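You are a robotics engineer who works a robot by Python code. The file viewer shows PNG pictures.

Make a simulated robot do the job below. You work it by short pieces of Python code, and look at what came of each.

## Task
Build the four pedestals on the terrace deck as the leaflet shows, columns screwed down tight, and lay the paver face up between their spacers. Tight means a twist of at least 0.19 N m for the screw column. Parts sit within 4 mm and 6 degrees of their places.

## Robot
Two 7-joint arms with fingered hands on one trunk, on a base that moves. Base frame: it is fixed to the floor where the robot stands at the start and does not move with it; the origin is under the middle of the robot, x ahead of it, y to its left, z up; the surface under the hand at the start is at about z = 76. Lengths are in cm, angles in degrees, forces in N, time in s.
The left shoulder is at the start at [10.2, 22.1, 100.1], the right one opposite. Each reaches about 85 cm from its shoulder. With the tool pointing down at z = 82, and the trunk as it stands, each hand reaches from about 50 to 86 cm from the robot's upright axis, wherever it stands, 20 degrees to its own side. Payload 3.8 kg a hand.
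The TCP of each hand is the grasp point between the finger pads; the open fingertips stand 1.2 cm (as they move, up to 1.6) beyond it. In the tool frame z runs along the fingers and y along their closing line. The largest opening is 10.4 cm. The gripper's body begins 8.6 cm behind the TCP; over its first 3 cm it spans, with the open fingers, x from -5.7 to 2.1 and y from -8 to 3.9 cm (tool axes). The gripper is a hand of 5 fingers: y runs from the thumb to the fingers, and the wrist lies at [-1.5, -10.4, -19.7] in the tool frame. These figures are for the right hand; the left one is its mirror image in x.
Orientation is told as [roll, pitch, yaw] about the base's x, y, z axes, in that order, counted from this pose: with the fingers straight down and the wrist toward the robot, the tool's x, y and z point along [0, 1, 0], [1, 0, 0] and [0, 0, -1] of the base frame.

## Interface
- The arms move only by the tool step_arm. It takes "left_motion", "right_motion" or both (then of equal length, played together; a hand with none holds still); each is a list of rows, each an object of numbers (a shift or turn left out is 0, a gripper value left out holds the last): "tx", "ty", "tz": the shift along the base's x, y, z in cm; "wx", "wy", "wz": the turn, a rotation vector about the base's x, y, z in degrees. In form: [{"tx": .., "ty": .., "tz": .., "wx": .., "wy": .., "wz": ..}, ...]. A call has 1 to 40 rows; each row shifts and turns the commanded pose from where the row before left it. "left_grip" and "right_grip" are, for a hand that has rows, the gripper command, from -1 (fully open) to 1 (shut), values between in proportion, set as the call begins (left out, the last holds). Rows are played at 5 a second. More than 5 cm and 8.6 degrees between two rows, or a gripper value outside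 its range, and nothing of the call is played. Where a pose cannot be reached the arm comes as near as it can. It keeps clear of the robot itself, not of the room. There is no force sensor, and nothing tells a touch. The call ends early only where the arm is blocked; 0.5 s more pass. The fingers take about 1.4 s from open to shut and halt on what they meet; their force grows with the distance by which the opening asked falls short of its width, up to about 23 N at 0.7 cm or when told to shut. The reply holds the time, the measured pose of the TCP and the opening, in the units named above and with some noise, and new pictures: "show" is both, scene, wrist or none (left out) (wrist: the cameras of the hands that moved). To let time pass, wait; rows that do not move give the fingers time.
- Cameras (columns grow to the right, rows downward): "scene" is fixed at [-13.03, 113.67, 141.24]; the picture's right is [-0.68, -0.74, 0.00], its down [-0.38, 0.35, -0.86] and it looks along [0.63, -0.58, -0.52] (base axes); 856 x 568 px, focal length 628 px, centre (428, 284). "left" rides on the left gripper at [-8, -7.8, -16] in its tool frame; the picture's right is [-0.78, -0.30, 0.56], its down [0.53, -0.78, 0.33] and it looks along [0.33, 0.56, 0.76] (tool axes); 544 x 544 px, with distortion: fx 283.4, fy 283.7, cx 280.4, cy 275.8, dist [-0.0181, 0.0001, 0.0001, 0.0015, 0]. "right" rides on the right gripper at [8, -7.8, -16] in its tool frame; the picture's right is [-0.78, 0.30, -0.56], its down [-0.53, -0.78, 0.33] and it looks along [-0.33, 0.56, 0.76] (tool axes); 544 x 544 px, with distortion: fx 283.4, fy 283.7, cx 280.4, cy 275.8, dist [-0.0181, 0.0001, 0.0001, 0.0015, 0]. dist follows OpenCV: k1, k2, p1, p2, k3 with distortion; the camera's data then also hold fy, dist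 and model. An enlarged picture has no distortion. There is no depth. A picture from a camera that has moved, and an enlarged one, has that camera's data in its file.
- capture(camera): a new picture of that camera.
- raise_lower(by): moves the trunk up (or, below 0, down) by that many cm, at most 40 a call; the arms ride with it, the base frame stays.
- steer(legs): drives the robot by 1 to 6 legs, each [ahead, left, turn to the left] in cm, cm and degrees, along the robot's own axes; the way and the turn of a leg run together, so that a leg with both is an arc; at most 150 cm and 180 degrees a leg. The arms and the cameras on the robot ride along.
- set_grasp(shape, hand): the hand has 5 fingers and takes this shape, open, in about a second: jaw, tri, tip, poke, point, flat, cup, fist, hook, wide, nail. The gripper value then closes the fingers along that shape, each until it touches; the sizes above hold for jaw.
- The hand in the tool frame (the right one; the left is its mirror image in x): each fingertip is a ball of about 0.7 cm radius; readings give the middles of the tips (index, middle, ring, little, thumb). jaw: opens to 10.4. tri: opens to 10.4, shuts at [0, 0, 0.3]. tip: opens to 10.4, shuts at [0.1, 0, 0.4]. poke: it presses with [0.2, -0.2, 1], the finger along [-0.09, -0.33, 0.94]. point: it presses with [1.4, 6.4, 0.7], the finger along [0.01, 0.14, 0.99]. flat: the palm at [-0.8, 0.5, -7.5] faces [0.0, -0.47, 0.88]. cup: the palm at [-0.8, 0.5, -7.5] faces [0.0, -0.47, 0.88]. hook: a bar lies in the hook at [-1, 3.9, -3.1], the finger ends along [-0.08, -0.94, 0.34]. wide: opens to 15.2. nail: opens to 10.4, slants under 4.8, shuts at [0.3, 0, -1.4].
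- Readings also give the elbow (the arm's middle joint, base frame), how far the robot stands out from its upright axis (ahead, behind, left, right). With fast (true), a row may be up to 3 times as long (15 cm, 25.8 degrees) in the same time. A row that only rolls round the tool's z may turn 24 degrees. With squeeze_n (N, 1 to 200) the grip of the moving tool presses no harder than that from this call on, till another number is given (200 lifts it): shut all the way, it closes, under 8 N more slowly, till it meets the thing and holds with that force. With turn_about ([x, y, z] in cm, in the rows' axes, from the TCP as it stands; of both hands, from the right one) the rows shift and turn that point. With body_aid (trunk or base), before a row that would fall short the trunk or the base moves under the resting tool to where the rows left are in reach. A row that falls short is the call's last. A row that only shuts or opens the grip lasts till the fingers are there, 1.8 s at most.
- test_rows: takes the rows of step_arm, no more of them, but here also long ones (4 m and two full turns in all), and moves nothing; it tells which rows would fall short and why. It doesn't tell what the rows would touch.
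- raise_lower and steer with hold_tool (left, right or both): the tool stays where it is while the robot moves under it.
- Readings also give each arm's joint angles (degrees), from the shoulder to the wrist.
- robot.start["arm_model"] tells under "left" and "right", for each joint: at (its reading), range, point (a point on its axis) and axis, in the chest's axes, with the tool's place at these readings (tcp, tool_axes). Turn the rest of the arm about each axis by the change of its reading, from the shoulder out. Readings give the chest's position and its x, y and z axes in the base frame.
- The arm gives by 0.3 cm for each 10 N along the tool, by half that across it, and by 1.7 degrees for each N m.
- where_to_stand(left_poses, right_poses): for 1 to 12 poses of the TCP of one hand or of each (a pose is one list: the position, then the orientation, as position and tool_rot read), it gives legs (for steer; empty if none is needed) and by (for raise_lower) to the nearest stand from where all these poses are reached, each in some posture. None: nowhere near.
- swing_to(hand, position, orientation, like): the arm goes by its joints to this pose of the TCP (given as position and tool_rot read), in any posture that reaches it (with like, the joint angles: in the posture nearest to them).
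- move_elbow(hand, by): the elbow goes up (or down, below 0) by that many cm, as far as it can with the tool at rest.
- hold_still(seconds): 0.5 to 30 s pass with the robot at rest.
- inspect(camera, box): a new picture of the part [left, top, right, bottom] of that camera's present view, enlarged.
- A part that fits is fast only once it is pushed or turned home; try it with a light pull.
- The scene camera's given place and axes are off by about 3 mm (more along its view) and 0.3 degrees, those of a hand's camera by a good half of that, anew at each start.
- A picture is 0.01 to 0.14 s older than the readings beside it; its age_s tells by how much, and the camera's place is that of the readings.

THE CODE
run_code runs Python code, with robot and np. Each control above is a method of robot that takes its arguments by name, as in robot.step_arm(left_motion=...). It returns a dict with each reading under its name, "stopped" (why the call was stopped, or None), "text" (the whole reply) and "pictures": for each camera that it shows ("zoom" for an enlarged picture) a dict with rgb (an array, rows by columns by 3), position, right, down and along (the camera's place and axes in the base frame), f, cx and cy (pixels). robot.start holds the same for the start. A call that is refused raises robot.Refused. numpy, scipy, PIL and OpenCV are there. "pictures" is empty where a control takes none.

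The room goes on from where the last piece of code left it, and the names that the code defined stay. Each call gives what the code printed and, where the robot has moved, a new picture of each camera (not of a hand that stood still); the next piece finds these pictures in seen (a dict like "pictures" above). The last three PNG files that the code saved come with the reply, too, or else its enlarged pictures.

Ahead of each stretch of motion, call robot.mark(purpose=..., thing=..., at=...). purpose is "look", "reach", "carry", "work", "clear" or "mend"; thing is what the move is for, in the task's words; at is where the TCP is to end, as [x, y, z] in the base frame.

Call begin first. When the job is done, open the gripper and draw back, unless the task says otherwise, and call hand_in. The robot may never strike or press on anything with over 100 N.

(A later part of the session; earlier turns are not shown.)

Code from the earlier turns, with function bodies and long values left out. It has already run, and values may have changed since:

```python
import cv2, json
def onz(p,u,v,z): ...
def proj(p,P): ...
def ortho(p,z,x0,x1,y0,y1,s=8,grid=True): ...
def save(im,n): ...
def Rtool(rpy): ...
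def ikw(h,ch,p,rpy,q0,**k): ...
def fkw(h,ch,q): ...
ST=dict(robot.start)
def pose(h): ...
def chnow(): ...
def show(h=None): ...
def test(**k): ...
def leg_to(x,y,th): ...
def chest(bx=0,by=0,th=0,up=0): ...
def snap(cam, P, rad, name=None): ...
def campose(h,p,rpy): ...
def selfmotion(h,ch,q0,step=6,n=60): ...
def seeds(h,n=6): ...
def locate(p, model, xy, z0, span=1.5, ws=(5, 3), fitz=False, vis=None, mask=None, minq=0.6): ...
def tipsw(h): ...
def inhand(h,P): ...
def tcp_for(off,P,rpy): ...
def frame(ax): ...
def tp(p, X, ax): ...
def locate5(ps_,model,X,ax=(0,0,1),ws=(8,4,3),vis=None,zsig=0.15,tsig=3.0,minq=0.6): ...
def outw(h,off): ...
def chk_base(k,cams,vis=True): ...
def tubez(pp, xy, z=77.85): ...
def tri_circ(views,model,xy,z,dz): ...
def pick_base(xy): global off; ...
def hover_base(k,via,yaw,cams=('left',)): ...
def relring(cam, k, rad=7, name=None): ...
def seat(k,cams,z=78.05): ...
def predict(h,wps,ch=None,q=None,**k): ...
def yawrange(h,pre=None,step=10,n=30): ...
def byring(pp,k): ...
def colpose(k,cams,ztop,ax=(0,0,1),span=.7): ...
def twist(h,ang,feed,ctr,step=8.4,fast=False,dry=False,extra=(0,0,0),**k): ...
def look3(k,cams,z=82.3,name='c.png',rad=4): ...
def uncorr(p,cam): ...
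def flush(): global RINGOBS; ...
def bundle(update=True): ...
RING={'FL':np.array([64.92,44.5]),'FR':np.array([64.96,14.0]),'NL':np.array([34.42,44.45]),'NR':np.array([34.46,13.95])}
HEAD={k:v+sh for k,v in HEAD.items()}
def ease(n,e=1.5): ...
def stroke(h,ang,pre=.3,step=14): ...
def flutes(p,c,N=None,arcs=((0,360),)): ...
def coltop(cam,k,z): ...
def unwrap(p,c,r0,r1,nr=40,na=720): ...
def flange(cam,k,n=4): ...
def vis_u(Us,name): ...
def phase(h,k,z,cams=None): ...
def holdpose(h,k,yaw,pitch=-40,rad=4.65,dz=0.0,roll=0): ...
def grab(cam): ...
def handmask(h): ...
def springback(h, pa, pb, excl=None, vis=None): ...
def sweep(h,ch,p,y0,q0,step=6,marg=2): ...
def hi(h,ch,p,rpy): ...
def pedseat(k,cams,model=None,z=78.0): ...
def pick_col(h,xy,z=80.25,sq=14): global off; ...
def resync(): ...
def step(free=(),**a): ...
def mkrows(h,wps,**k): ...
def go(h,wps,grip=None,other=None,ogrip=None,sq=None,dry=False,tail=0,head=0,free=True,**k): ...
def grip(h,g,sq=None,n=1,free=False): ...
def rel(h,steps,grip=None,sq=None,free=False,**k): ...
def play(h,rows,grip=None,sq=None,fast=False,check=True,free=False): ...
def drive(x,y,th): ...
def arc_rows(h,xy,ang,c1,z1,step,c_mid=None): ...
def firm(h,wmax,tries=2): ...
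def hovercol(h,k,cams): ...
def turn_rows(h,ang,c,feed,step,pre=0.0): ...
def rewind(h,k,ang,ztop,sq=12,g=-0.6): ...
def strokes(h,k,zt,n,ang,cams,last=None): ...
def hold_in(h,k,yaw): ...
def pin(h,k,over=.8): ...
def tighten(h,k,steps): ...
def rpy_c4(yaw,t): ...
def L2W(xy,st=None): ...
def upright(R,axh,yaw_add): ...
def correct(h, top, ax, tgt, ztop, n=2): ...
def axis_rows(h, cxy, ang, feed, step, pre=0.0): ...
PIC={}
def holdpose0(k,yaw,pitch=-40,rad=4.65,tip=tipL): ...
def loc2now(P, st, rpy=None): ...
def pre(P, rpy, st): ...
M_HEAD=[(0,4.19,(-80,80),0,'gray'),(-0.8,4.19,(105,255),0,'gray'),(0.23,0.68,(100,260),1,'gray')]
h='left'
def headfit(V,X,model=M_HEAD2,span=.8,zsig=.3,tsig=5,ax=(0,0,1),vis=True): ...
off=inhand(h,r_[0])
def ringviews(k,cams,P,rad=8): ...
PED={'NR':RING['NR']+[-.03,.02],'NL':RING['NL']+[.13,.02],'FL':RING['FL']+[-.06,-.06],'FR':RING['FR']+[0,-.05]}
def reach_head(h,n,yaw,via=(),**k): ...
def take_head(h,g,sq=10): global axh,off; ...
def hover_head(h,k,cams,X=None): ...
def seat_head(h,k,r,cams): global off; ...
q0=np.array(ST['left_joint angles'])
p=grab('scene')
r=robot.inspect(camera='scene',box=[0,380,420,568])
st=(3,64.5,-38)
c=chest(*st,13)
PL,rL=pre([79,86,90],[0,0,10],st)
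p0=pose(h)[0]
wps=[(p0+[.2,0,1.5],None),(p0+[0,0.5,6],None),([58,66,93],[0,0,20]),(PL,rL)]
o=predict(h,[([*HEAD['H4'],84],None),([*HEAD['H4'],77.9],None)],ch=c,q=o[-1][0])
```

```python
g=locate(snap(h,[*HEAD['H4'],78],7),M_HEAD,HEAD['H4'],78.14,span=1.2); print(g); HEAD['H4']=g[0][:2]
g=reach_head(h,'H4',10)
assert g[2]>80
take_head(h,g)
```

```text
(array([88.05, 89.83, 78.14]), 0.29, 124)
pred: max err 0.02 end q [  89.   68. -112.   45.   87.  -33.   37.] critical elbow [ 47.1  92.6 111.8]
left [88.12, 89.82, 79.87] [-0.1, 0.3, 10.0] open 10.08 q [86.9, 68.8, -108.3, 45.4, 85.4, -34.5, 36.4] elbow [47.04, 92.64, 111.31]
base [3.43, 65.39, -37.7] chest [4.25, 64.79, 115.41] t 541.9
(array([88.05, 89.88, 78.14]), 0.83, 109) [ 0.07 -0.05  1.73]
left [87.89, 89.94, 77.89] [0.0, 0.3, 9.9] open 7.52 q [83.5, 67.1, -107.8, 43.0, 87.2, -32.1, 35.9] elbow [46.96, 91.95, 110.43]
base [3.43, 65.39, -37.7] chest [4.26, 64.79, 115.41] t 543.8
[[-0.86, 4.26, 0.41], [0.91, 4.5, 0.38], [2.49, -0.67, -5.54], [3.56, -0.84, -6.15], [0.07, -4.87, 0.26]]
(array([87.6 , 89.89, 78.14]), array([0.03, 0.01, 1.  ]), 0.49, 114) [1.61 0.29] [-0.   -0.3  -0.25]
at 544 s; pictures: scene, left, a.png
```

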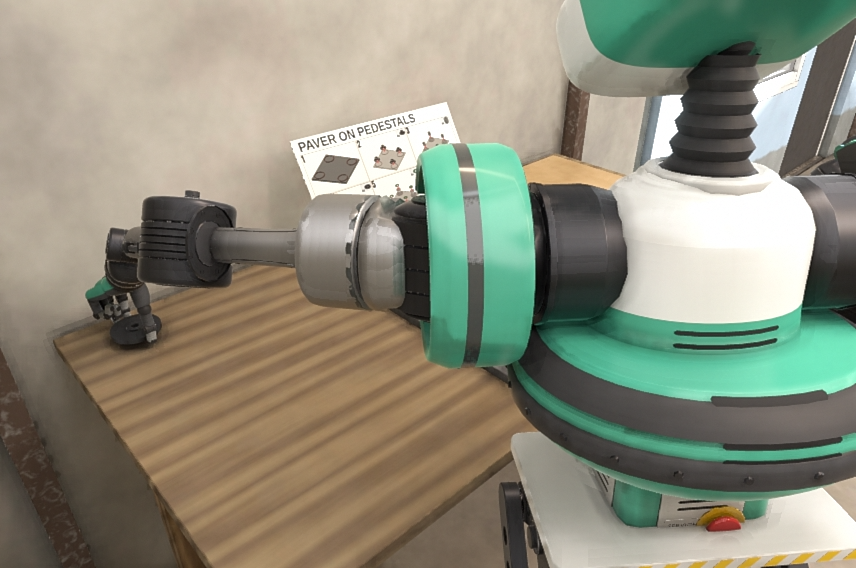

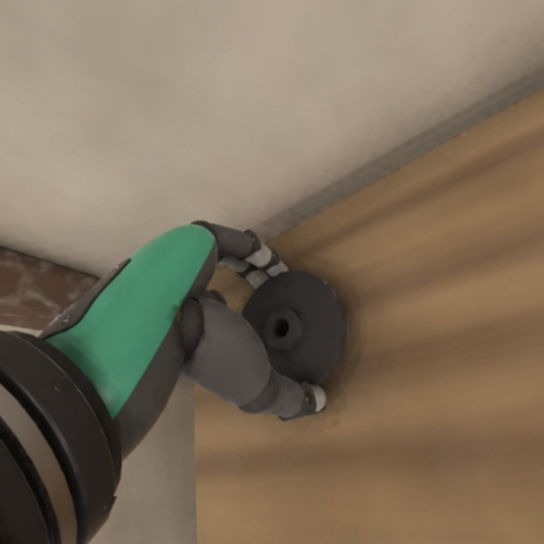

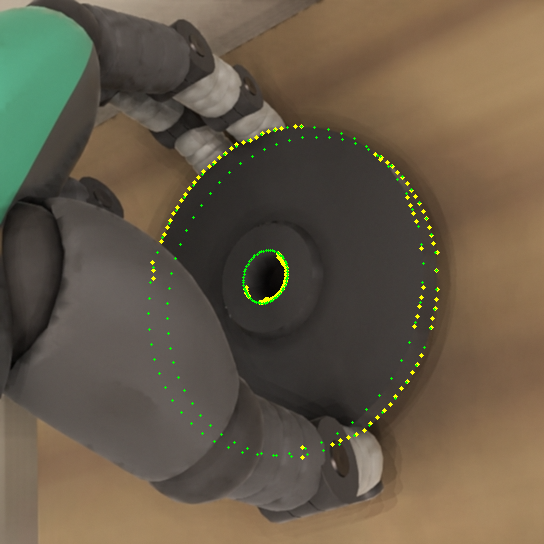

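```python
def campose(h,p,R):
    sx=1 if h=='right' else -1
    return dict(position=np.array(p)+R@[8*sx,-7.8,-16],right=R@[-.78,.30*sx,-.56*sx],down=R@[-.53*sx,-.78,.33],along=R@[-.33*sx,.56,.76],f=283.4,cx=280.4,cy=275.8)
st=(4,28,0)
for P,y in [((45,-5,90),72),((42,-1.5,86),50),((42,-1.5,90),40)]:
    print(P,y,proj(campose('right',P,Rtool([0,0,y])),np.array([[*RING['FR'],86],[*RING['FR'],78]])).round(0).tolist())
PL,rL=pre([57,22,93],[0,0,-30],st); print(PL,rL)
p0=pose(h)[0]
wps=[(p0+[-.3,0,4],None),(p0+[-8,-4,13],[0,0,5]),([58,62,94],[0,0,-30]),(PL,rL)]
o=predict(h,wps); assert max(x[1] for x in o)<.1
robot.mark(purpose='carry',thing='head, to the far right column',at=[65,14,88])
go(h,wps,blend=6); show(h)
assert ST['left_opening']>7
drive(*st); show()
X=outw(h,off); r_=headfit([snap(h,X,7)],X,zsig=.05,tsig=3); print(r_,np.degrees(r_[1][:2]),inhand(h,r_[0]))
```

```text
(45, -5, 90) 72 [[386.0, 225.0], [344.0, 248.0]]
(42, -1.5, 86) 50 [[385.0, 173.0], [341.0, 205.0]]
(42, -1.5, 90) 40 [[338.0, 164.0], [302.0, 196.0]]
[41.7  28.23 93.  ] [0, 0, -67.7]
pred: max err 0.01 end q [103.  23. -99.  98.  64. -58.  54.] critical elbow [ 46.9  93.  111.3]
left [41.79, 28.07, 92.86] [0.1, 0.2, -67.3] open 7.61 q [102.6, 22.9, -99.4, 97.4, 63.6, -57.7, 55.0] elbow [48.16, 69.64, 117.03]
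base [3.43, 65.4, -37.7] chest [4.23, 64.78, 115.71] t 548.7
left [57.56, 22.9, 92.84] [0.2, 0.2, -29.0] open 7.55 q [102.6, 23.0, -99.3, 97.4, 63.8, -57.5, 54.4] elbow [36.58, 59.27, 116.94]
right [46.04, -4.54, 89.95] [0.1, -0.3, 72.7] open 8.52 q [105.4, 90.5, -106.5, 109.2, 120.3, -61.5, -63.8] elbow [13.07, -23.4, 114.65]
base [4.51, 27.51, 1.0] chest [5.37, 27.93, 115.52] t 551.5
(array([57.56, 22.87, 93.05]), array([ 0.02, -0.01,  1.  ]), 0.35, 142) [ 1.4  -0.46] [-0.02  0.01 -0.21]
at 551 s; pictures: scene, right, left, a.png
```

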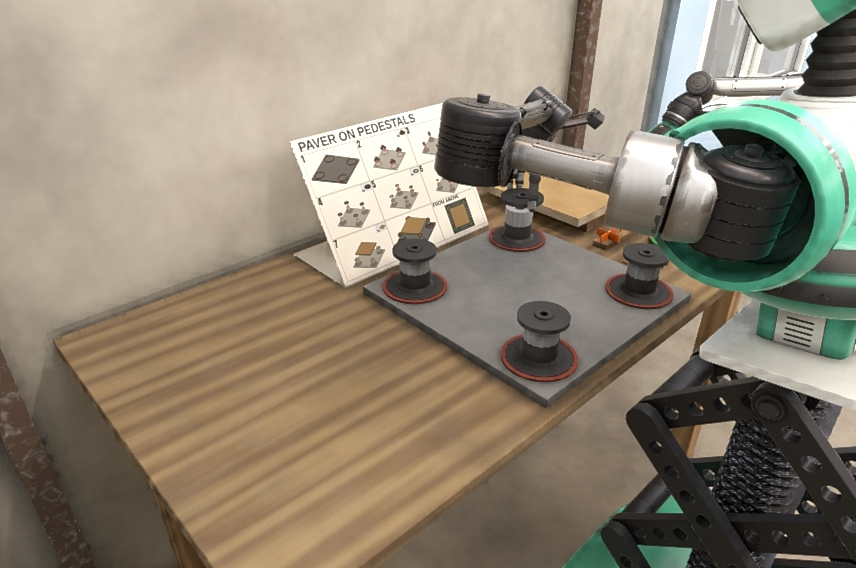

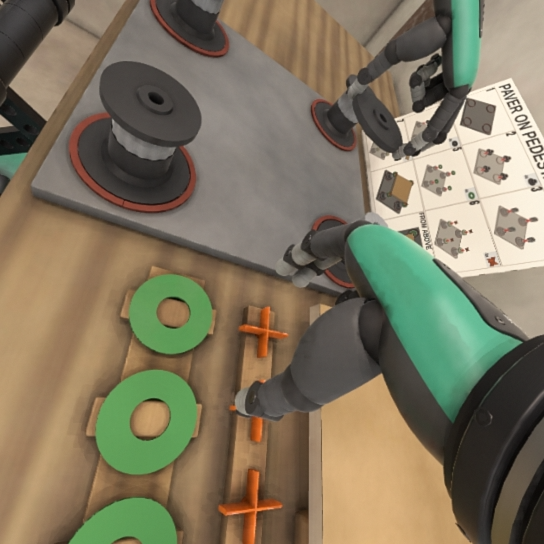

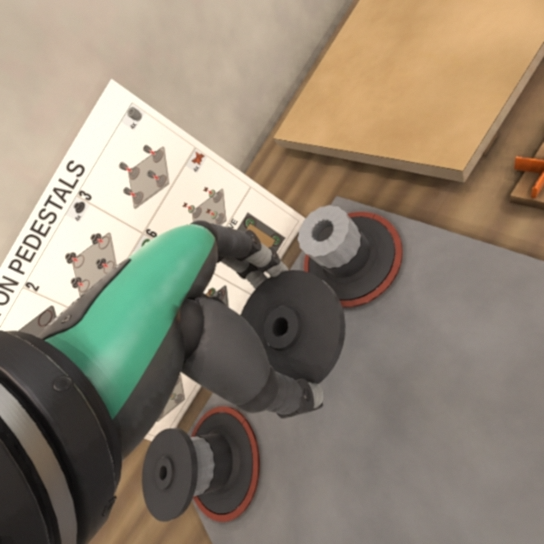

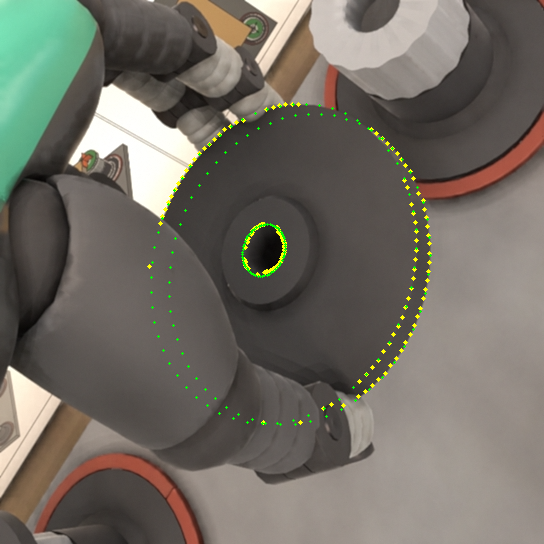

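```python
off=inhand(h,r_[0]); axh=pose(h)[1].T@r_[1]
r1=pedseat('FR',['left','scene'])
M_PAD=[(0,4.0,(-88,88),-1,'green'),(-0.3,4.0,(105,255),-1,'green'),(0,1.6,(105,255),1,'green'),(-0.3,1.6,(-70,70),1,'green')]
PAD={}
for i,y in enumerate((-1.54,-11.05,-20.56)):
    g=locate(snap('right',[41.77,y,77.5],6),M_PAD,[41.77,y],77.57,span=1.,vis='c.png' if i==0 else None); PAD[i+1]=g[0][:2]; print(g)
PIC['r_d']=grab('right'); PIC['r_d_s1']=snap('right',[51.76,-1.76,78.5],5); PIC['r_d_s3']=snap('right',[51.76,-17.76,78.5],5); PIC['l_d']=grab('left'); PIC['l_d_pv']=snap('left',[70,-5,81],20)
```

```text
FR offset [ 0.05 -0.07] z 78.0 tilt deg [ 0.1 -0.2] (0.78, 421)
(array([41.81, -1.56, 77.57]), 0.41, 112)
(array([ 41.82, -11.  ,  77.57]), 0.37, 122)
(array([ 41.86, -20.44,  77.57]), 0.4, 56)
at 551 s; pictures: a.png, b.png, c.png
```

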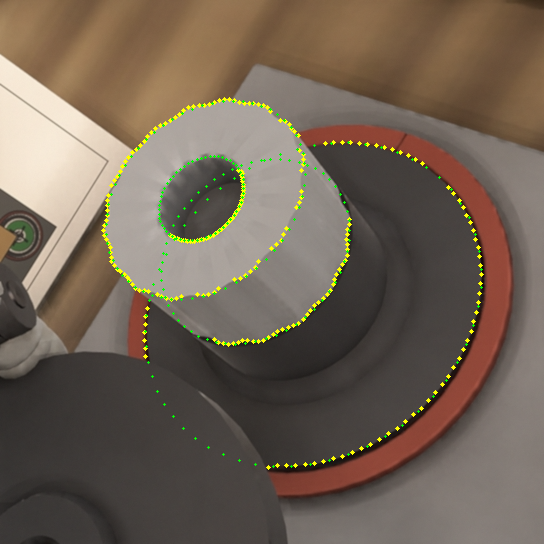

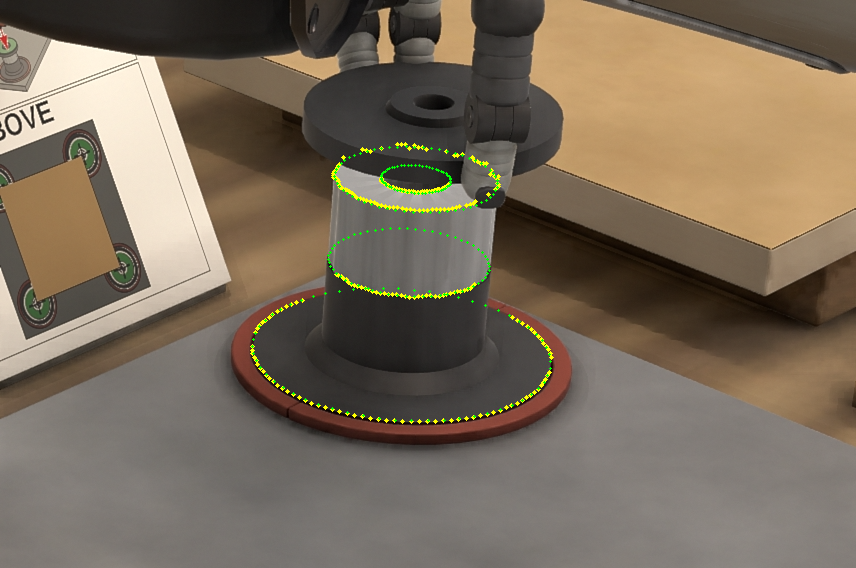

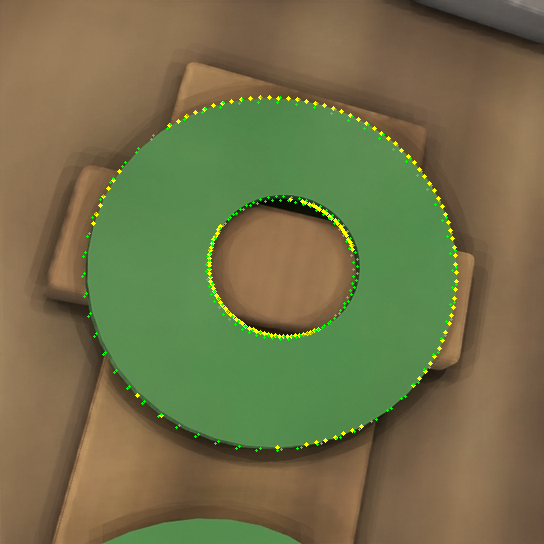

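```python
PED['FR']=RING['FR']+[.06,-.09]
T=tcp_for(off,[*PED['FR'],87.9],[0,0,-30])
go(h,[(T+[-2,2.4,2.8],[0,0,-30]),(T+[0,0,1.4],None),(T,None)],blend=3,other=[([*PAD[1],85.5],[0,0,48])],ogrip=-1); show()
r_=hover_head(h,'FR',['left','right'])
snap('scene',[*PED['FR'],85],7,'c.png');
```

```text
left [65.01, 14.08, 87.59] [0.1, 0.0, -29.9] open 7.39 q [94.5, -1.4, -99.4, 59.6, 68.4, -49.6, 40.4] elbow [38.0, 46.97, 112.6]
right [41.73, -1.5, 85.55] [0.0, 0.1, 47.9] open 9.91 q [97.9, 101.7, -108.6, 128.6, 94.9, -41.3, -27.8] elbow [7.12, -23.31, 113.9]
base [4.5, 27.55, 1.0] chest [5.39, 27.95, 115.61] t 553.0
left ring [0.18 0.13] (0.24, 70)
right ring [0.12 0.08] (0.47, 71)
[64.91 14.03 87.86] tilt [ 0.8 -0.1] (0.48, 310) inhand [-0.1  -0.06 -0.27] err [-0.11  0.12]
at 553 s; pictures: scene, right, left, a.png, b.png, c.png
```

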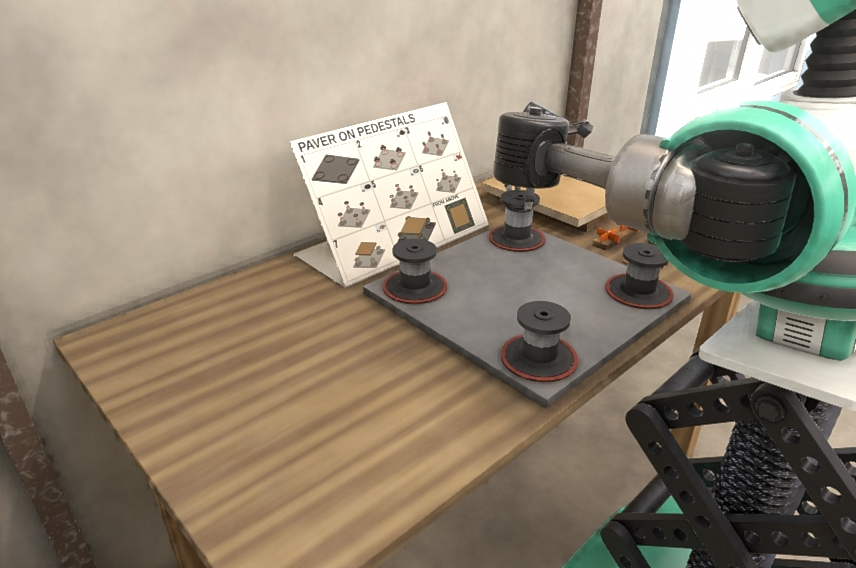

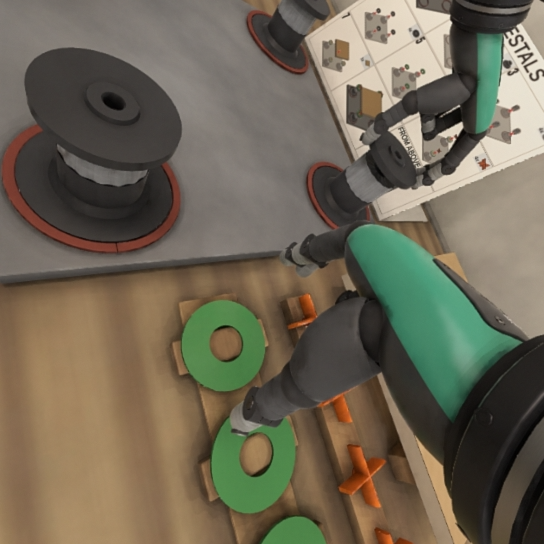

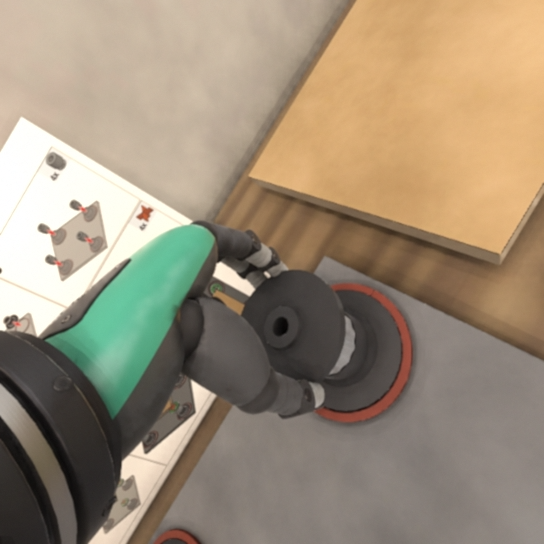

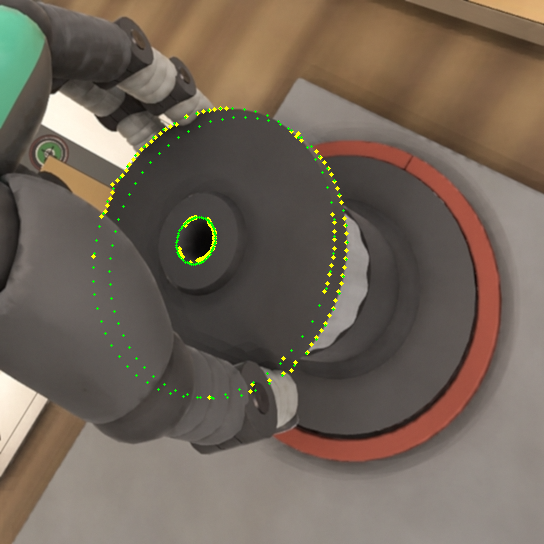

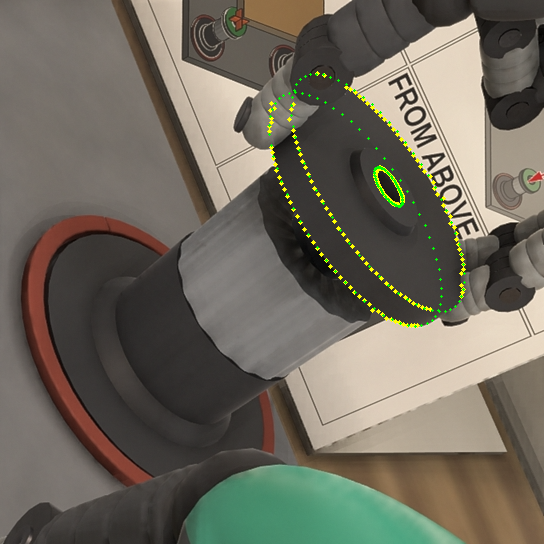

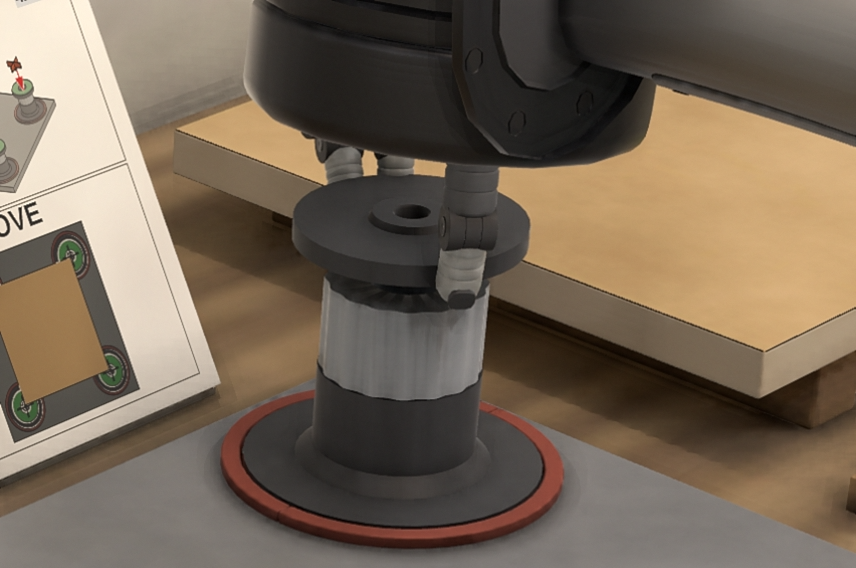

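```python
r_=hover_head(h,'FR',['left','scene','right'])
r_=seat_head(h,'FR',r_,['left','scene','right'])
```

```text
left ring [0.18 0.13] (0.25, 70)
scene ring [ 0.04 -0.02] (0.26, 98)
right ring [0.12 0.07] (0.3, 70)
[64.92 14.03 87.85] tilt [0.8 0.1] (0.51, 527) inhand [-0.09 -0.05 -0.26] err [-0.1   0.12]
left ring [0.1  0.05] (0.25, 69)
scene ring [ 0.04 -0.02] (0.27, 98)
right ring [0.11 0.07] (0.26, 70)
[65.01 13.96 86.81] tilt [0.8 0.2] (0.48, 528) inhand [ 0.02  0.08 -0.27] err [-0.01  0.05]
left [65.15, 13.81, 85.98] [0.0, -0.4, -30.0] open 7.28 q [88.3, -1.9, -92.9, 57.5, 61.0, -51.2, 38.2] elbow [37.83, 46.96, 109.98]
base [4.5, 27.55, 1.0] chest [5.23, 28.04, 115.67] t 555.0
left ring [0.06 0.14] (0.24, 68)
scene ring [0.02 0.  ] (0.25, 98)
right ring [0.2  0.07] (0.25, 72)
[65.02 13.87 86.23] tilt [ 0.1 -0.1] (0.48, 431) inhand [-0.01 -0.15 -0.25] err [-0.   -0.04]
at 555 s; pictures: scene, left, a.png, b.png
```

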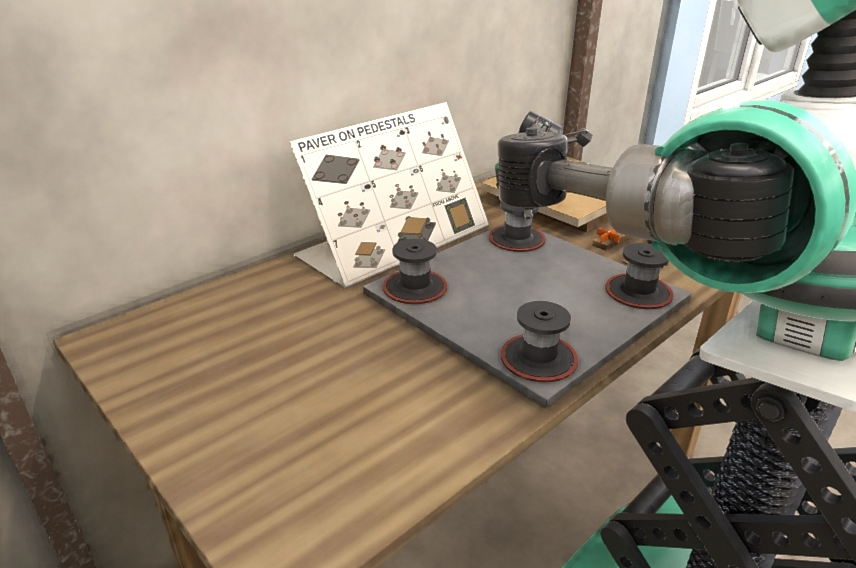

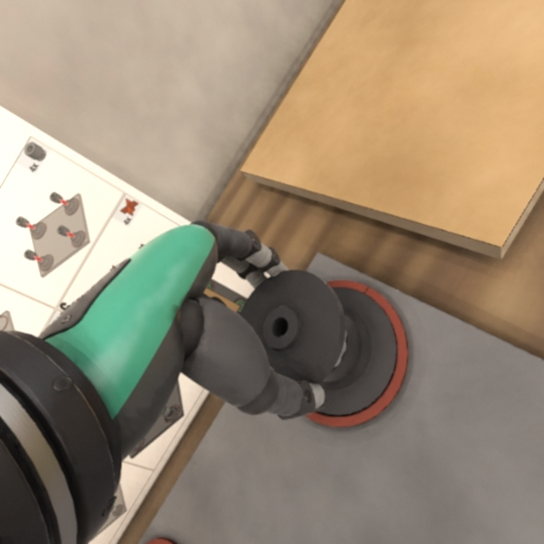

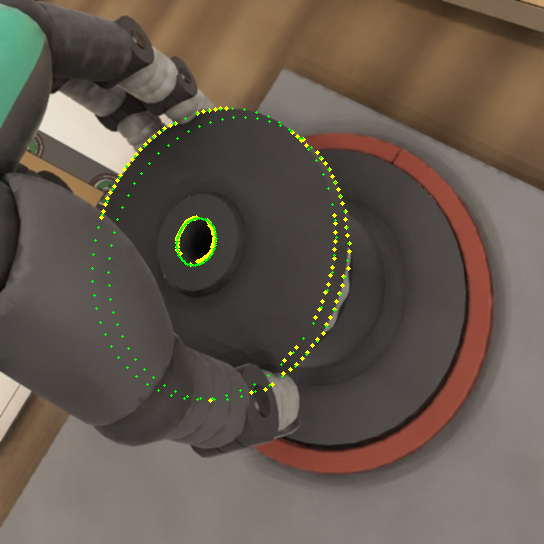

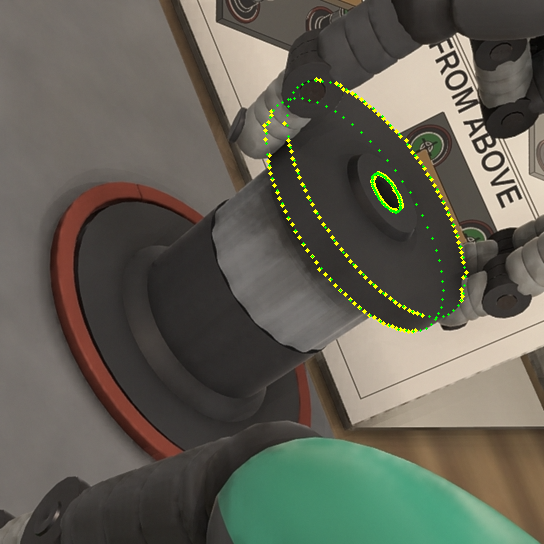

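```python
print(np.round(fkw('left',chnow(),np.array(ST['left_joint angles']))[0],1))
def occl(h,uv):
    u,v=uv
    if h=='right': u=560.8-u
    poly=np.array([[0,320],[110,265],[190,215],[260,228],[295,255],[265,290],[335,400],[335,440],[240,420],[180,385],[125,470],[100,544],[0,544]],np.int32)
    return cv2.pointPolygonTest(poly,(float(u),float(v)),True)
P4=np.array([[*RING[k],z] for k in ('FL','FR','NL','NR') for z in (88,79)])
best=[]
for x in (40,46,52,58):
  for y in (62,68,74):
    for z in (90,96):
      for yaw in (-90,-75,-60,-45,-30):
        for pit in (0,-15,-25):
          c=campose('left',[x,y,z],Rtool([0,pit,yaw])); uv=proj(c,P4)
          m=min(min(u,544-u,v,544-v,-occl('left',(u,v))) for u,v in uv); best.append((round(m),x,y,z,yaw,pit))
best.sort(reverse=True)
for b in best[:14]:
    o=predict('left',[([60,25,94],None),(b[1:4],[0,b[5],b[4]])]); print(b,o[-1][2].round(0))
```

```text
[65.1 13.9 86.1]
pred: max err 0.02 end q [ 88.  97. -90.  84. 156. -71. -92.] critical elbow [ 37.7  48.4 110.6]
(23, 46, 74, 96, -60, -25) [  8.  80. 115.]
pred: max err 0.01 end q [ 94. 108. -92.  98. 142. -72. -82.] critical elbow [ 37.7  48.5 110.6]
(11, 40, 74, 96, -60, -15) [  2.  79. 115.]
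pred: max err 0.02 end q [ 81.  53. -68.  48. 139. -97. -94.] critical elbow [ 26.4  73.2 110.4]
(9, 58, 62, 96, -90, -25) [ 27.  72. 111.]
pred: max err 0.01 end q [ 84.  75. -77.  61. 139. -89. -91.] critical elbow [ 37.7  48.5 110.6]
(9, 52, 74, 96, -75, -15) [ 19.  78. 113.]
pred: max err 0.02 end q [ 80.  73. -75.  54. 149. -92. -97.] critical elbow [ 37.7  48.5 110.6]
(8, 52, 74, 96, -75, -25) [ 19.  77. 112.]
pred: max err 0.01 end q [  82.   94.  -95.   81.  162.  -68. -102.] critical elbow [ 37.7  48.4 110.6]
(8, 46, 74, 90, -60, -25) [  9.  80. 115.]
pred: max err 0.02 end q [ 95. 108. -97.  94. 154. -73. -92.] critical elbow [ 37.7  48.5 110.6]
(7, 40, 74, 96, -60, -25) [  2.  79. 115.]
pred: max err 0.02 end q [ 89.  98. -87. 100. 140. -62. -74.] critical elbow [ 37.7  48.5 110.6]
(6, 46, 68, 96, -60, -15) [  7.  80. 115.]
pred: max err 0.01 end q [  92.  105. -105.   91.  158.  -68. -102.] critical elbow [ 37.7  48.5 110.6]
(6, 40, 74, 90, -60, -25) [  4.  79. 115.]
pred: max err 0.01 end q [ 88.  57. -74.  36. 132. -97. -95.] critical elbow [ 37.7  48.5 110.6]
(5, 58, 74, 96, -75, -15) [ 27.  73. 113.]
pred: max err 0.01 end q [  74.   70.  -77.   50.  151.  -90. -104.] critical elbow [ 20.3  76.8 110.5]
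(5, 52, 74, 90, -75, -25) [ 20.  77. 111.]
pred: max err 0.01 end q [ 88. 100. -91.  97. 154. -61. -87.] critical elbow [ 37.7  48.5 110.6]
(5, 46, 68, 96, -60, -25) [  6.  79. 115.]
pred: max err 0.02 end q [ 82.  96. -95.  94. 159. -57. -98.] critical elbow [ 37.7  48.5 110.6]
(2, 46, 68, 90, -60, -25) [  8.  80. 115.]
pred: max err 0.78 end q [  82.   44.  -67.    7.  134. -105. -110.] critical elbow [ 27.6  72.  109.4]
(1, 58, 74, 90, -75, -25) [ 31.  69. 110.]
at 555 s; pictures: none, as the robot has not moved
```

```python
p0=pose('left')[0]
robot.mark(purpose='clear',thing='head',at=[46,74,96])
grip('left',-1,free=True); print(ST['left_opening'])
h='right'
T=np.r_[PAD[1],79.4]
go('left',[(p0+[0,0,2],None),(p0+[-1,1.5,6.5],None),([56,40,95],[0,-10,-42]),([46,73,96],[0,-25,-60])],blend=5,other=[(T,[0,0,48])]); show()
robot.mark(purpose='reach',thing='pad',at=[41.8,-1.6,77.8])
g=locate(snap(h,[*PAD[1],77.5],8),M_PAD,PAD[1],77.57,span=1.,vis='c.png'); print(g,inhand(h,g[0]),ST['right_fingertips'])
for k in ('FR','NR'): 
    r_=hover_head('left',k,['left','right'],np.r_[PED[k],86.2])
```

```text
9.99
left [45.96, 73.13, 95.9] [0.1, -24.9, -60.1] open 9.99 q [81.1, 98.1, -83.6, 87.0, 156.7, -69.4, -91.1] elbow [7.35, 79.62, 115.15]
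right [41.72, -1.56, 79.42] [0.0, 0.1, 48.1] open 9.91 q [92.3, 97.0, -113.6, 124.2, 92.0, -31.3, -29.5] elbow [9.14, -23.33, 113.7]
base [4.5, 27.54, 1.0] chest [5.48, 28.08, 115.13] t 561.4
(array([41.88, -1.54, 77.57]), 0.85, 116) [-0.1   0.12  1.85] [[0.95, 5.77, 0.32], [-0.8, 5.91, 0.38], [-2.47, -0.7, -5.53], [-3.7, -0.81, -6.18], [0.0, -6.04, 0.22]]
left ring [ 0.14 -0.2 ] (0.22, 98)
right ring [0.01 0.02] (0.23, 82)
[64.98 13.83 86.21] tilt [-0.1  0.1] (0.48, 444) inhand [-13.13  51.15  34.4 ] err [-0.04 -0.08]
left ring [ 0.09 -0.2 ] (0.24, 97)
right ring [ 0.13 -0.04] (0.25, 73)
[34.4  14.01 86.23] tilt [0.  0.2] (0.28, 377) inhand [-39.54  37.19  27.86] err [-0.03  0.04]
at 561 s; pictures: scene, right, left, c.png, a.png, b.png
```

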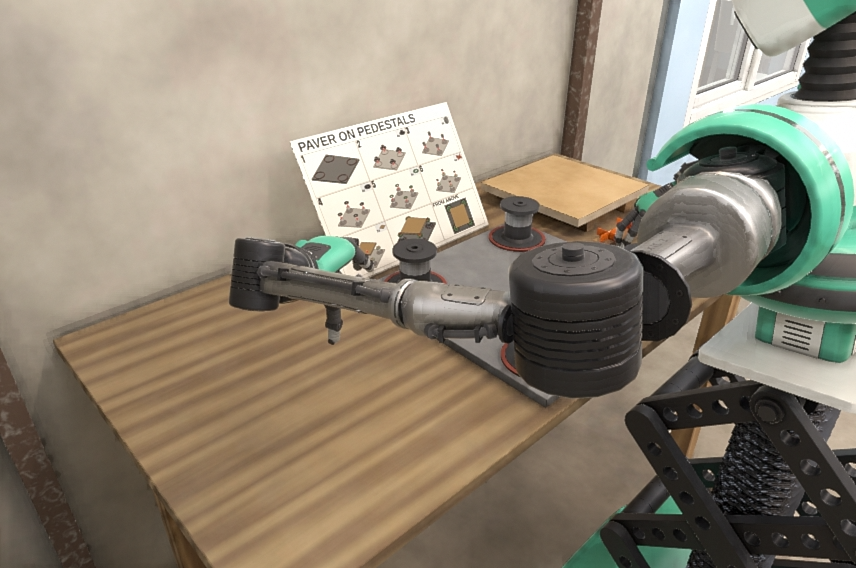

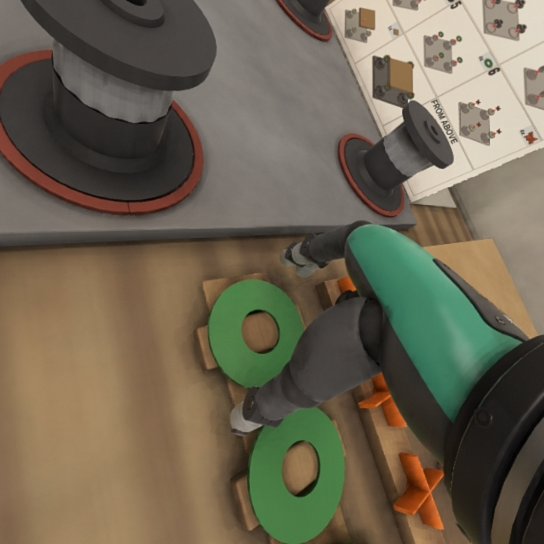

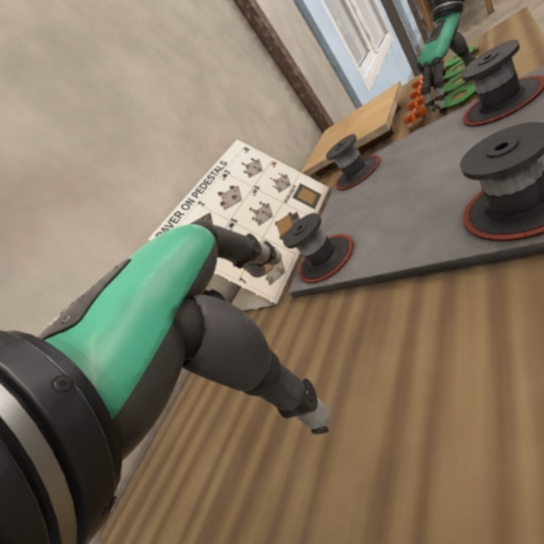

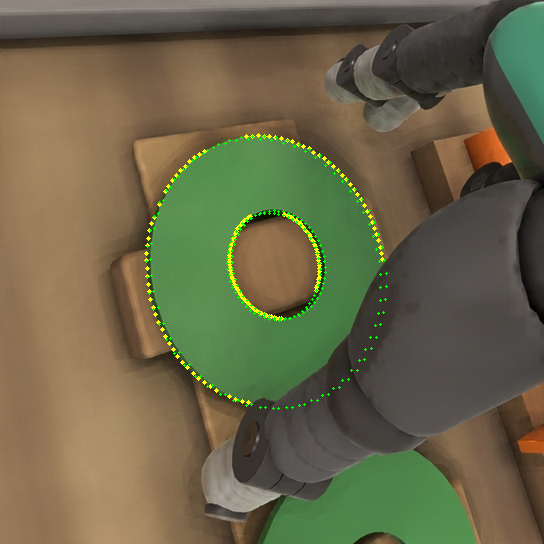

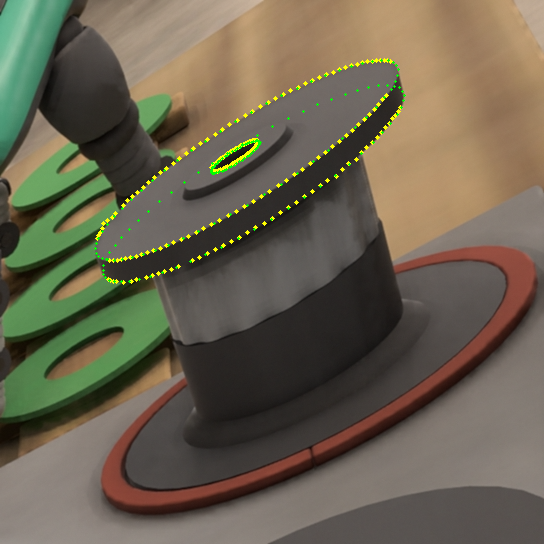

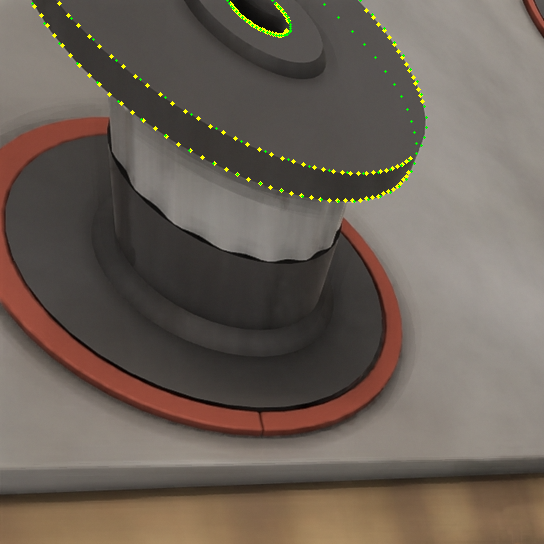

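```python
HD={'FR':np.array([65.0,13.85]),'NR':np.array([34.40,14.01]),'NL':np.array([34.48,44.48]),'FL':np.array([64.95,44.45])}
def padfit(V,X,span=.8,zsig=.3,tsig=5,ax=(0,0,1),vis=True):
    b=locate(V[0],M_PAD,X,X[2],span=span)[0]
    r=locate5(V,M_PAD,b,ax=ax,vis='a.png' if vis else None,zsig=zsig,tsig=tsig,ws=(8,5,3))
    if len(V)>1 and vis: locate5(V[::-1],M_PAD,r[0],ax=r[1],vis='b.png',ws=(3,))
    return r
def take_pad(h,g,z=77.78,sq=8):
    global off,axh
    d=g[0][:2]-outw(h,np.array([0.03,-.05,0]))[:2]; dz=z-pose(h)[0][2]
    rel(h,[(d[0]*.7,d[1]*.7,dz*.6),(d[0]*.3,d[1]*.3,dz*.4)]); zz=pose(h)[0][2]
    grip(h,1,sq=sq); firm(h,8.0,tries=1); show(h); print(zz,ST[h+'_fingertips'])
    r=padfit([snap(h,[*g[0][:2],77.5],7)],g[0],zsig=.03,tsig=2); off=inhand(h,r[0]); axh=pose(h)[1].T@r[1]; print(r,np.degrees(r[1][:2]),off); return r
r_=take_pad(h,g)
```

```text
right [41.94, -1.38, 77.82] [0.0, 0.1, 48.1] open 7.54 q [90.8, 95.0, -114.7, 122.6, 91.2, -28.5, -29.3] elbow [10.36, -23.3, 113.4]
base [4.5, 27.54, 1.0] chest [5.49, 28.08, 115.13] t 563.7
77.83 [[0.88, 4.43, 0.45], [-0.9, 4.37, 0.44], [-2.47, -0.7, -5.53], [-3.7, -0.81, -6.18], [0.0, -4.59, 0.22]]
(array([41.92, -1.53, 77.57]), array([-0.,  0.,  1.]), 0.74, 116) [-0.12  0.18] [-0.09 -0.12  0.25]
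at 564 s; pictures: scene, right, a.png
```

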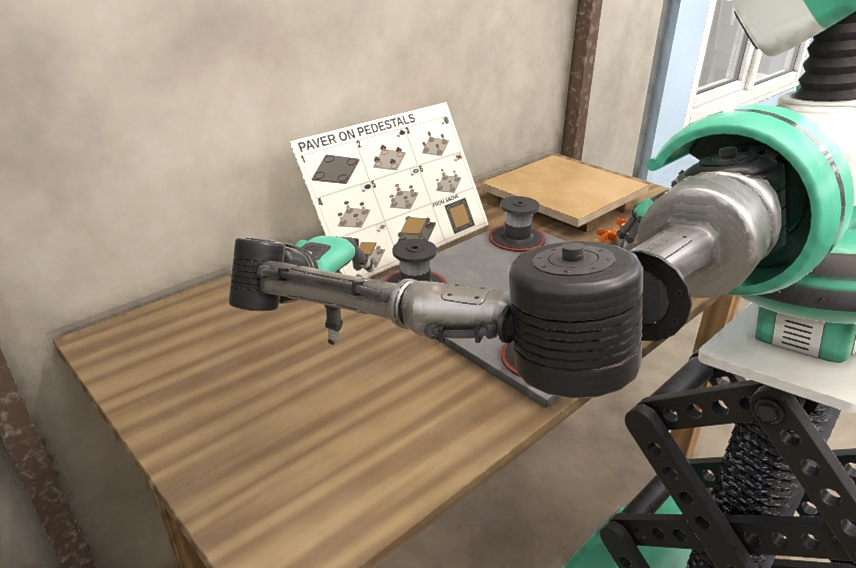

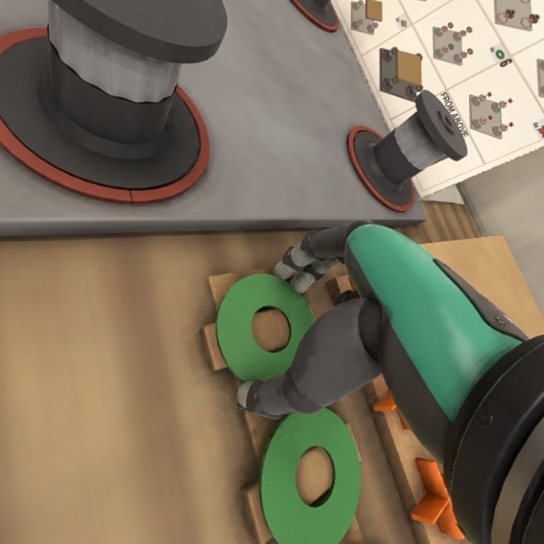

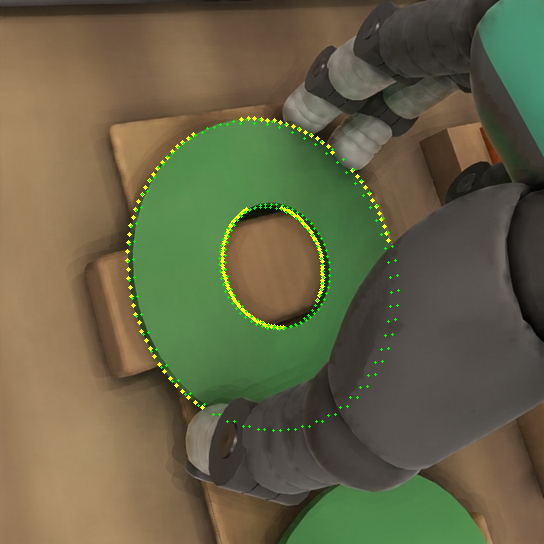

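```python
robot.mark(purpose='carry',thing='pad, to the near right head',at=[34.4,14.0,87])
rel(h,[(0,0,.5),(0,0,.6),(0,0,.5)]); show(h); print(ST['right_fingertips'])
X=outw(h,off); V=[snap(h,X,7),snap('scene',X,7,'c.png')]
r_=padfit(V[:1],X,zsig=.3,tsig=5); print(r_,np.degrees(r_[1][:2]),inhand(h,r_[0]))
```

```text
right [41.9, -1.36, 79.61] [-0.1, 0.1, 48.1] open 4.19 q [91.7, 96.7, -112.7, 124.2, 91.9, -31.3, -29.1] elbow [9.33, -23.38, 113.46]
base [4.5, 27.54, 1.0] chest [5.48, 28.08, 115.13] t 564.8
[[0.89, 2.81, 0.43], [-0.96, 2.9, 0.44], [-2.47, -0.7, -5.53], [-3.56, -0.92, -6.13], [-0.01, -2.73, 0.32]]
(array([41.03, -2.03, 79.33]), array([-0.01,  0.02,  1.  ]), 0.71, 15) [-0.3   1.12] [ 0.2  -1.08  0.28]
at 565 s; pictures: scene, right, c.png, a.png
```

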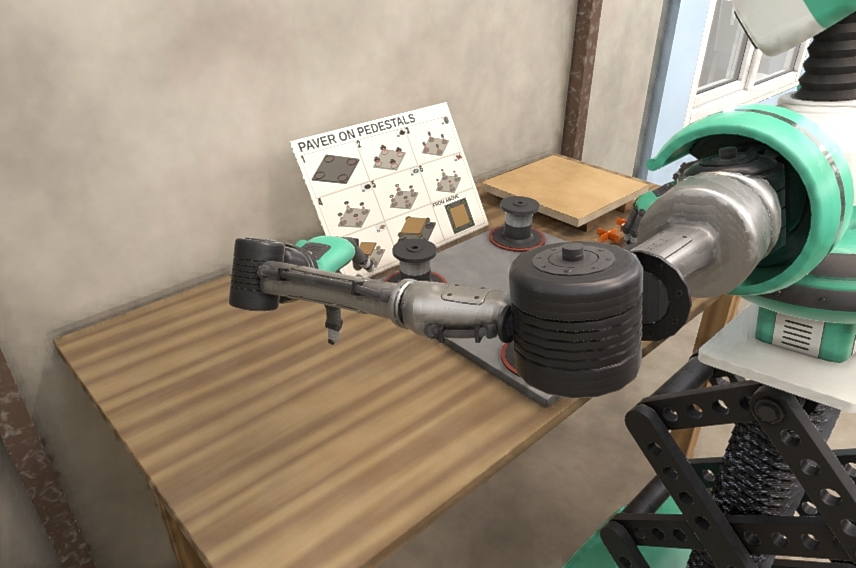

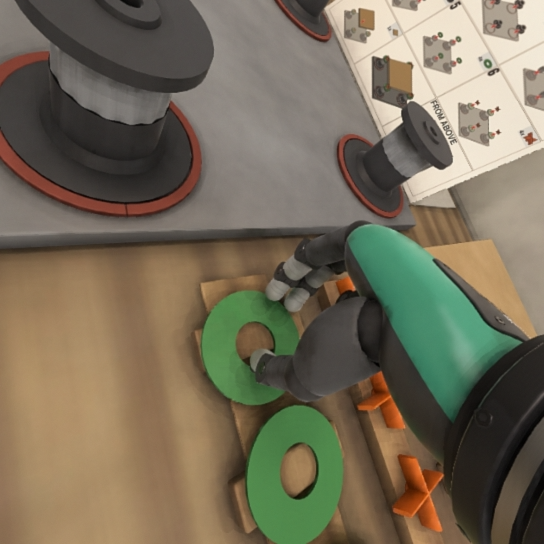

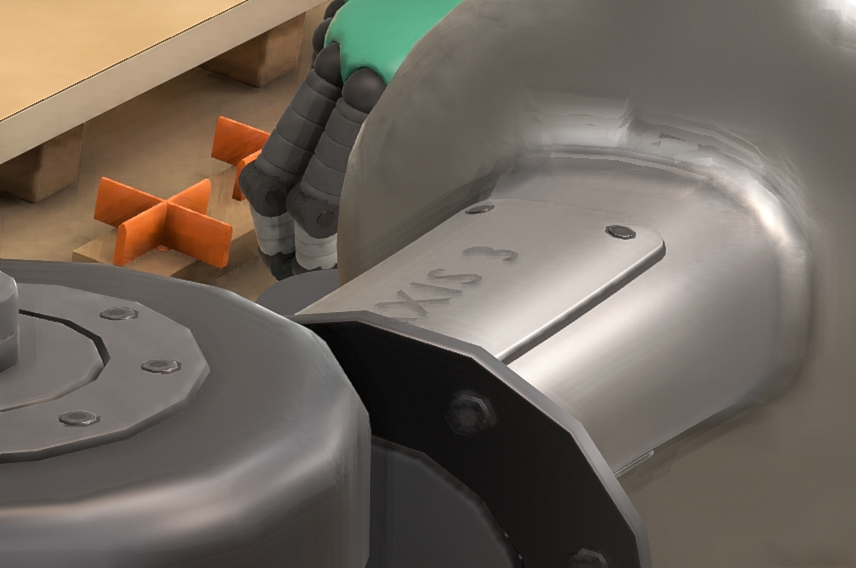

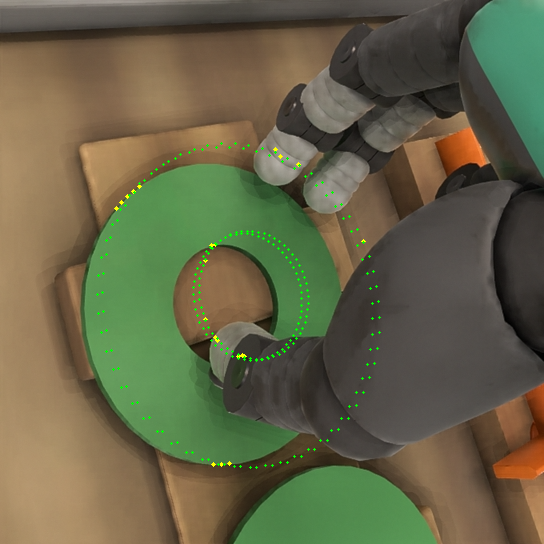

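```python
robot.mark(purpose='mend',thing='pad',at=[41.5,-2.1,77.5])
p=snap(h,[41.5,-2,77.5],8); g=locate(p,M_PAD,[41.4,-2.1],77.57,span=1.,vis='a.png'); print(g)
im1=ortho(PIC['r_a_p1'],76.55,35,49,-8,6,s=40); im2=ortho(PIC['r_b_p3'],76.55,35,49,-27.5,-13.5,s=40)
save(np.hstack([im1,im2]),'b.png')
save(np.hstack([PIC['l_b']['rgb'],PIC['r_c_z']['rgb']]),'c.png')
```

```text
(array([41.21, -2.09, 77.57]), 0.92, 123)
at 565 s; pictures: a.png, b.png, c.png
```

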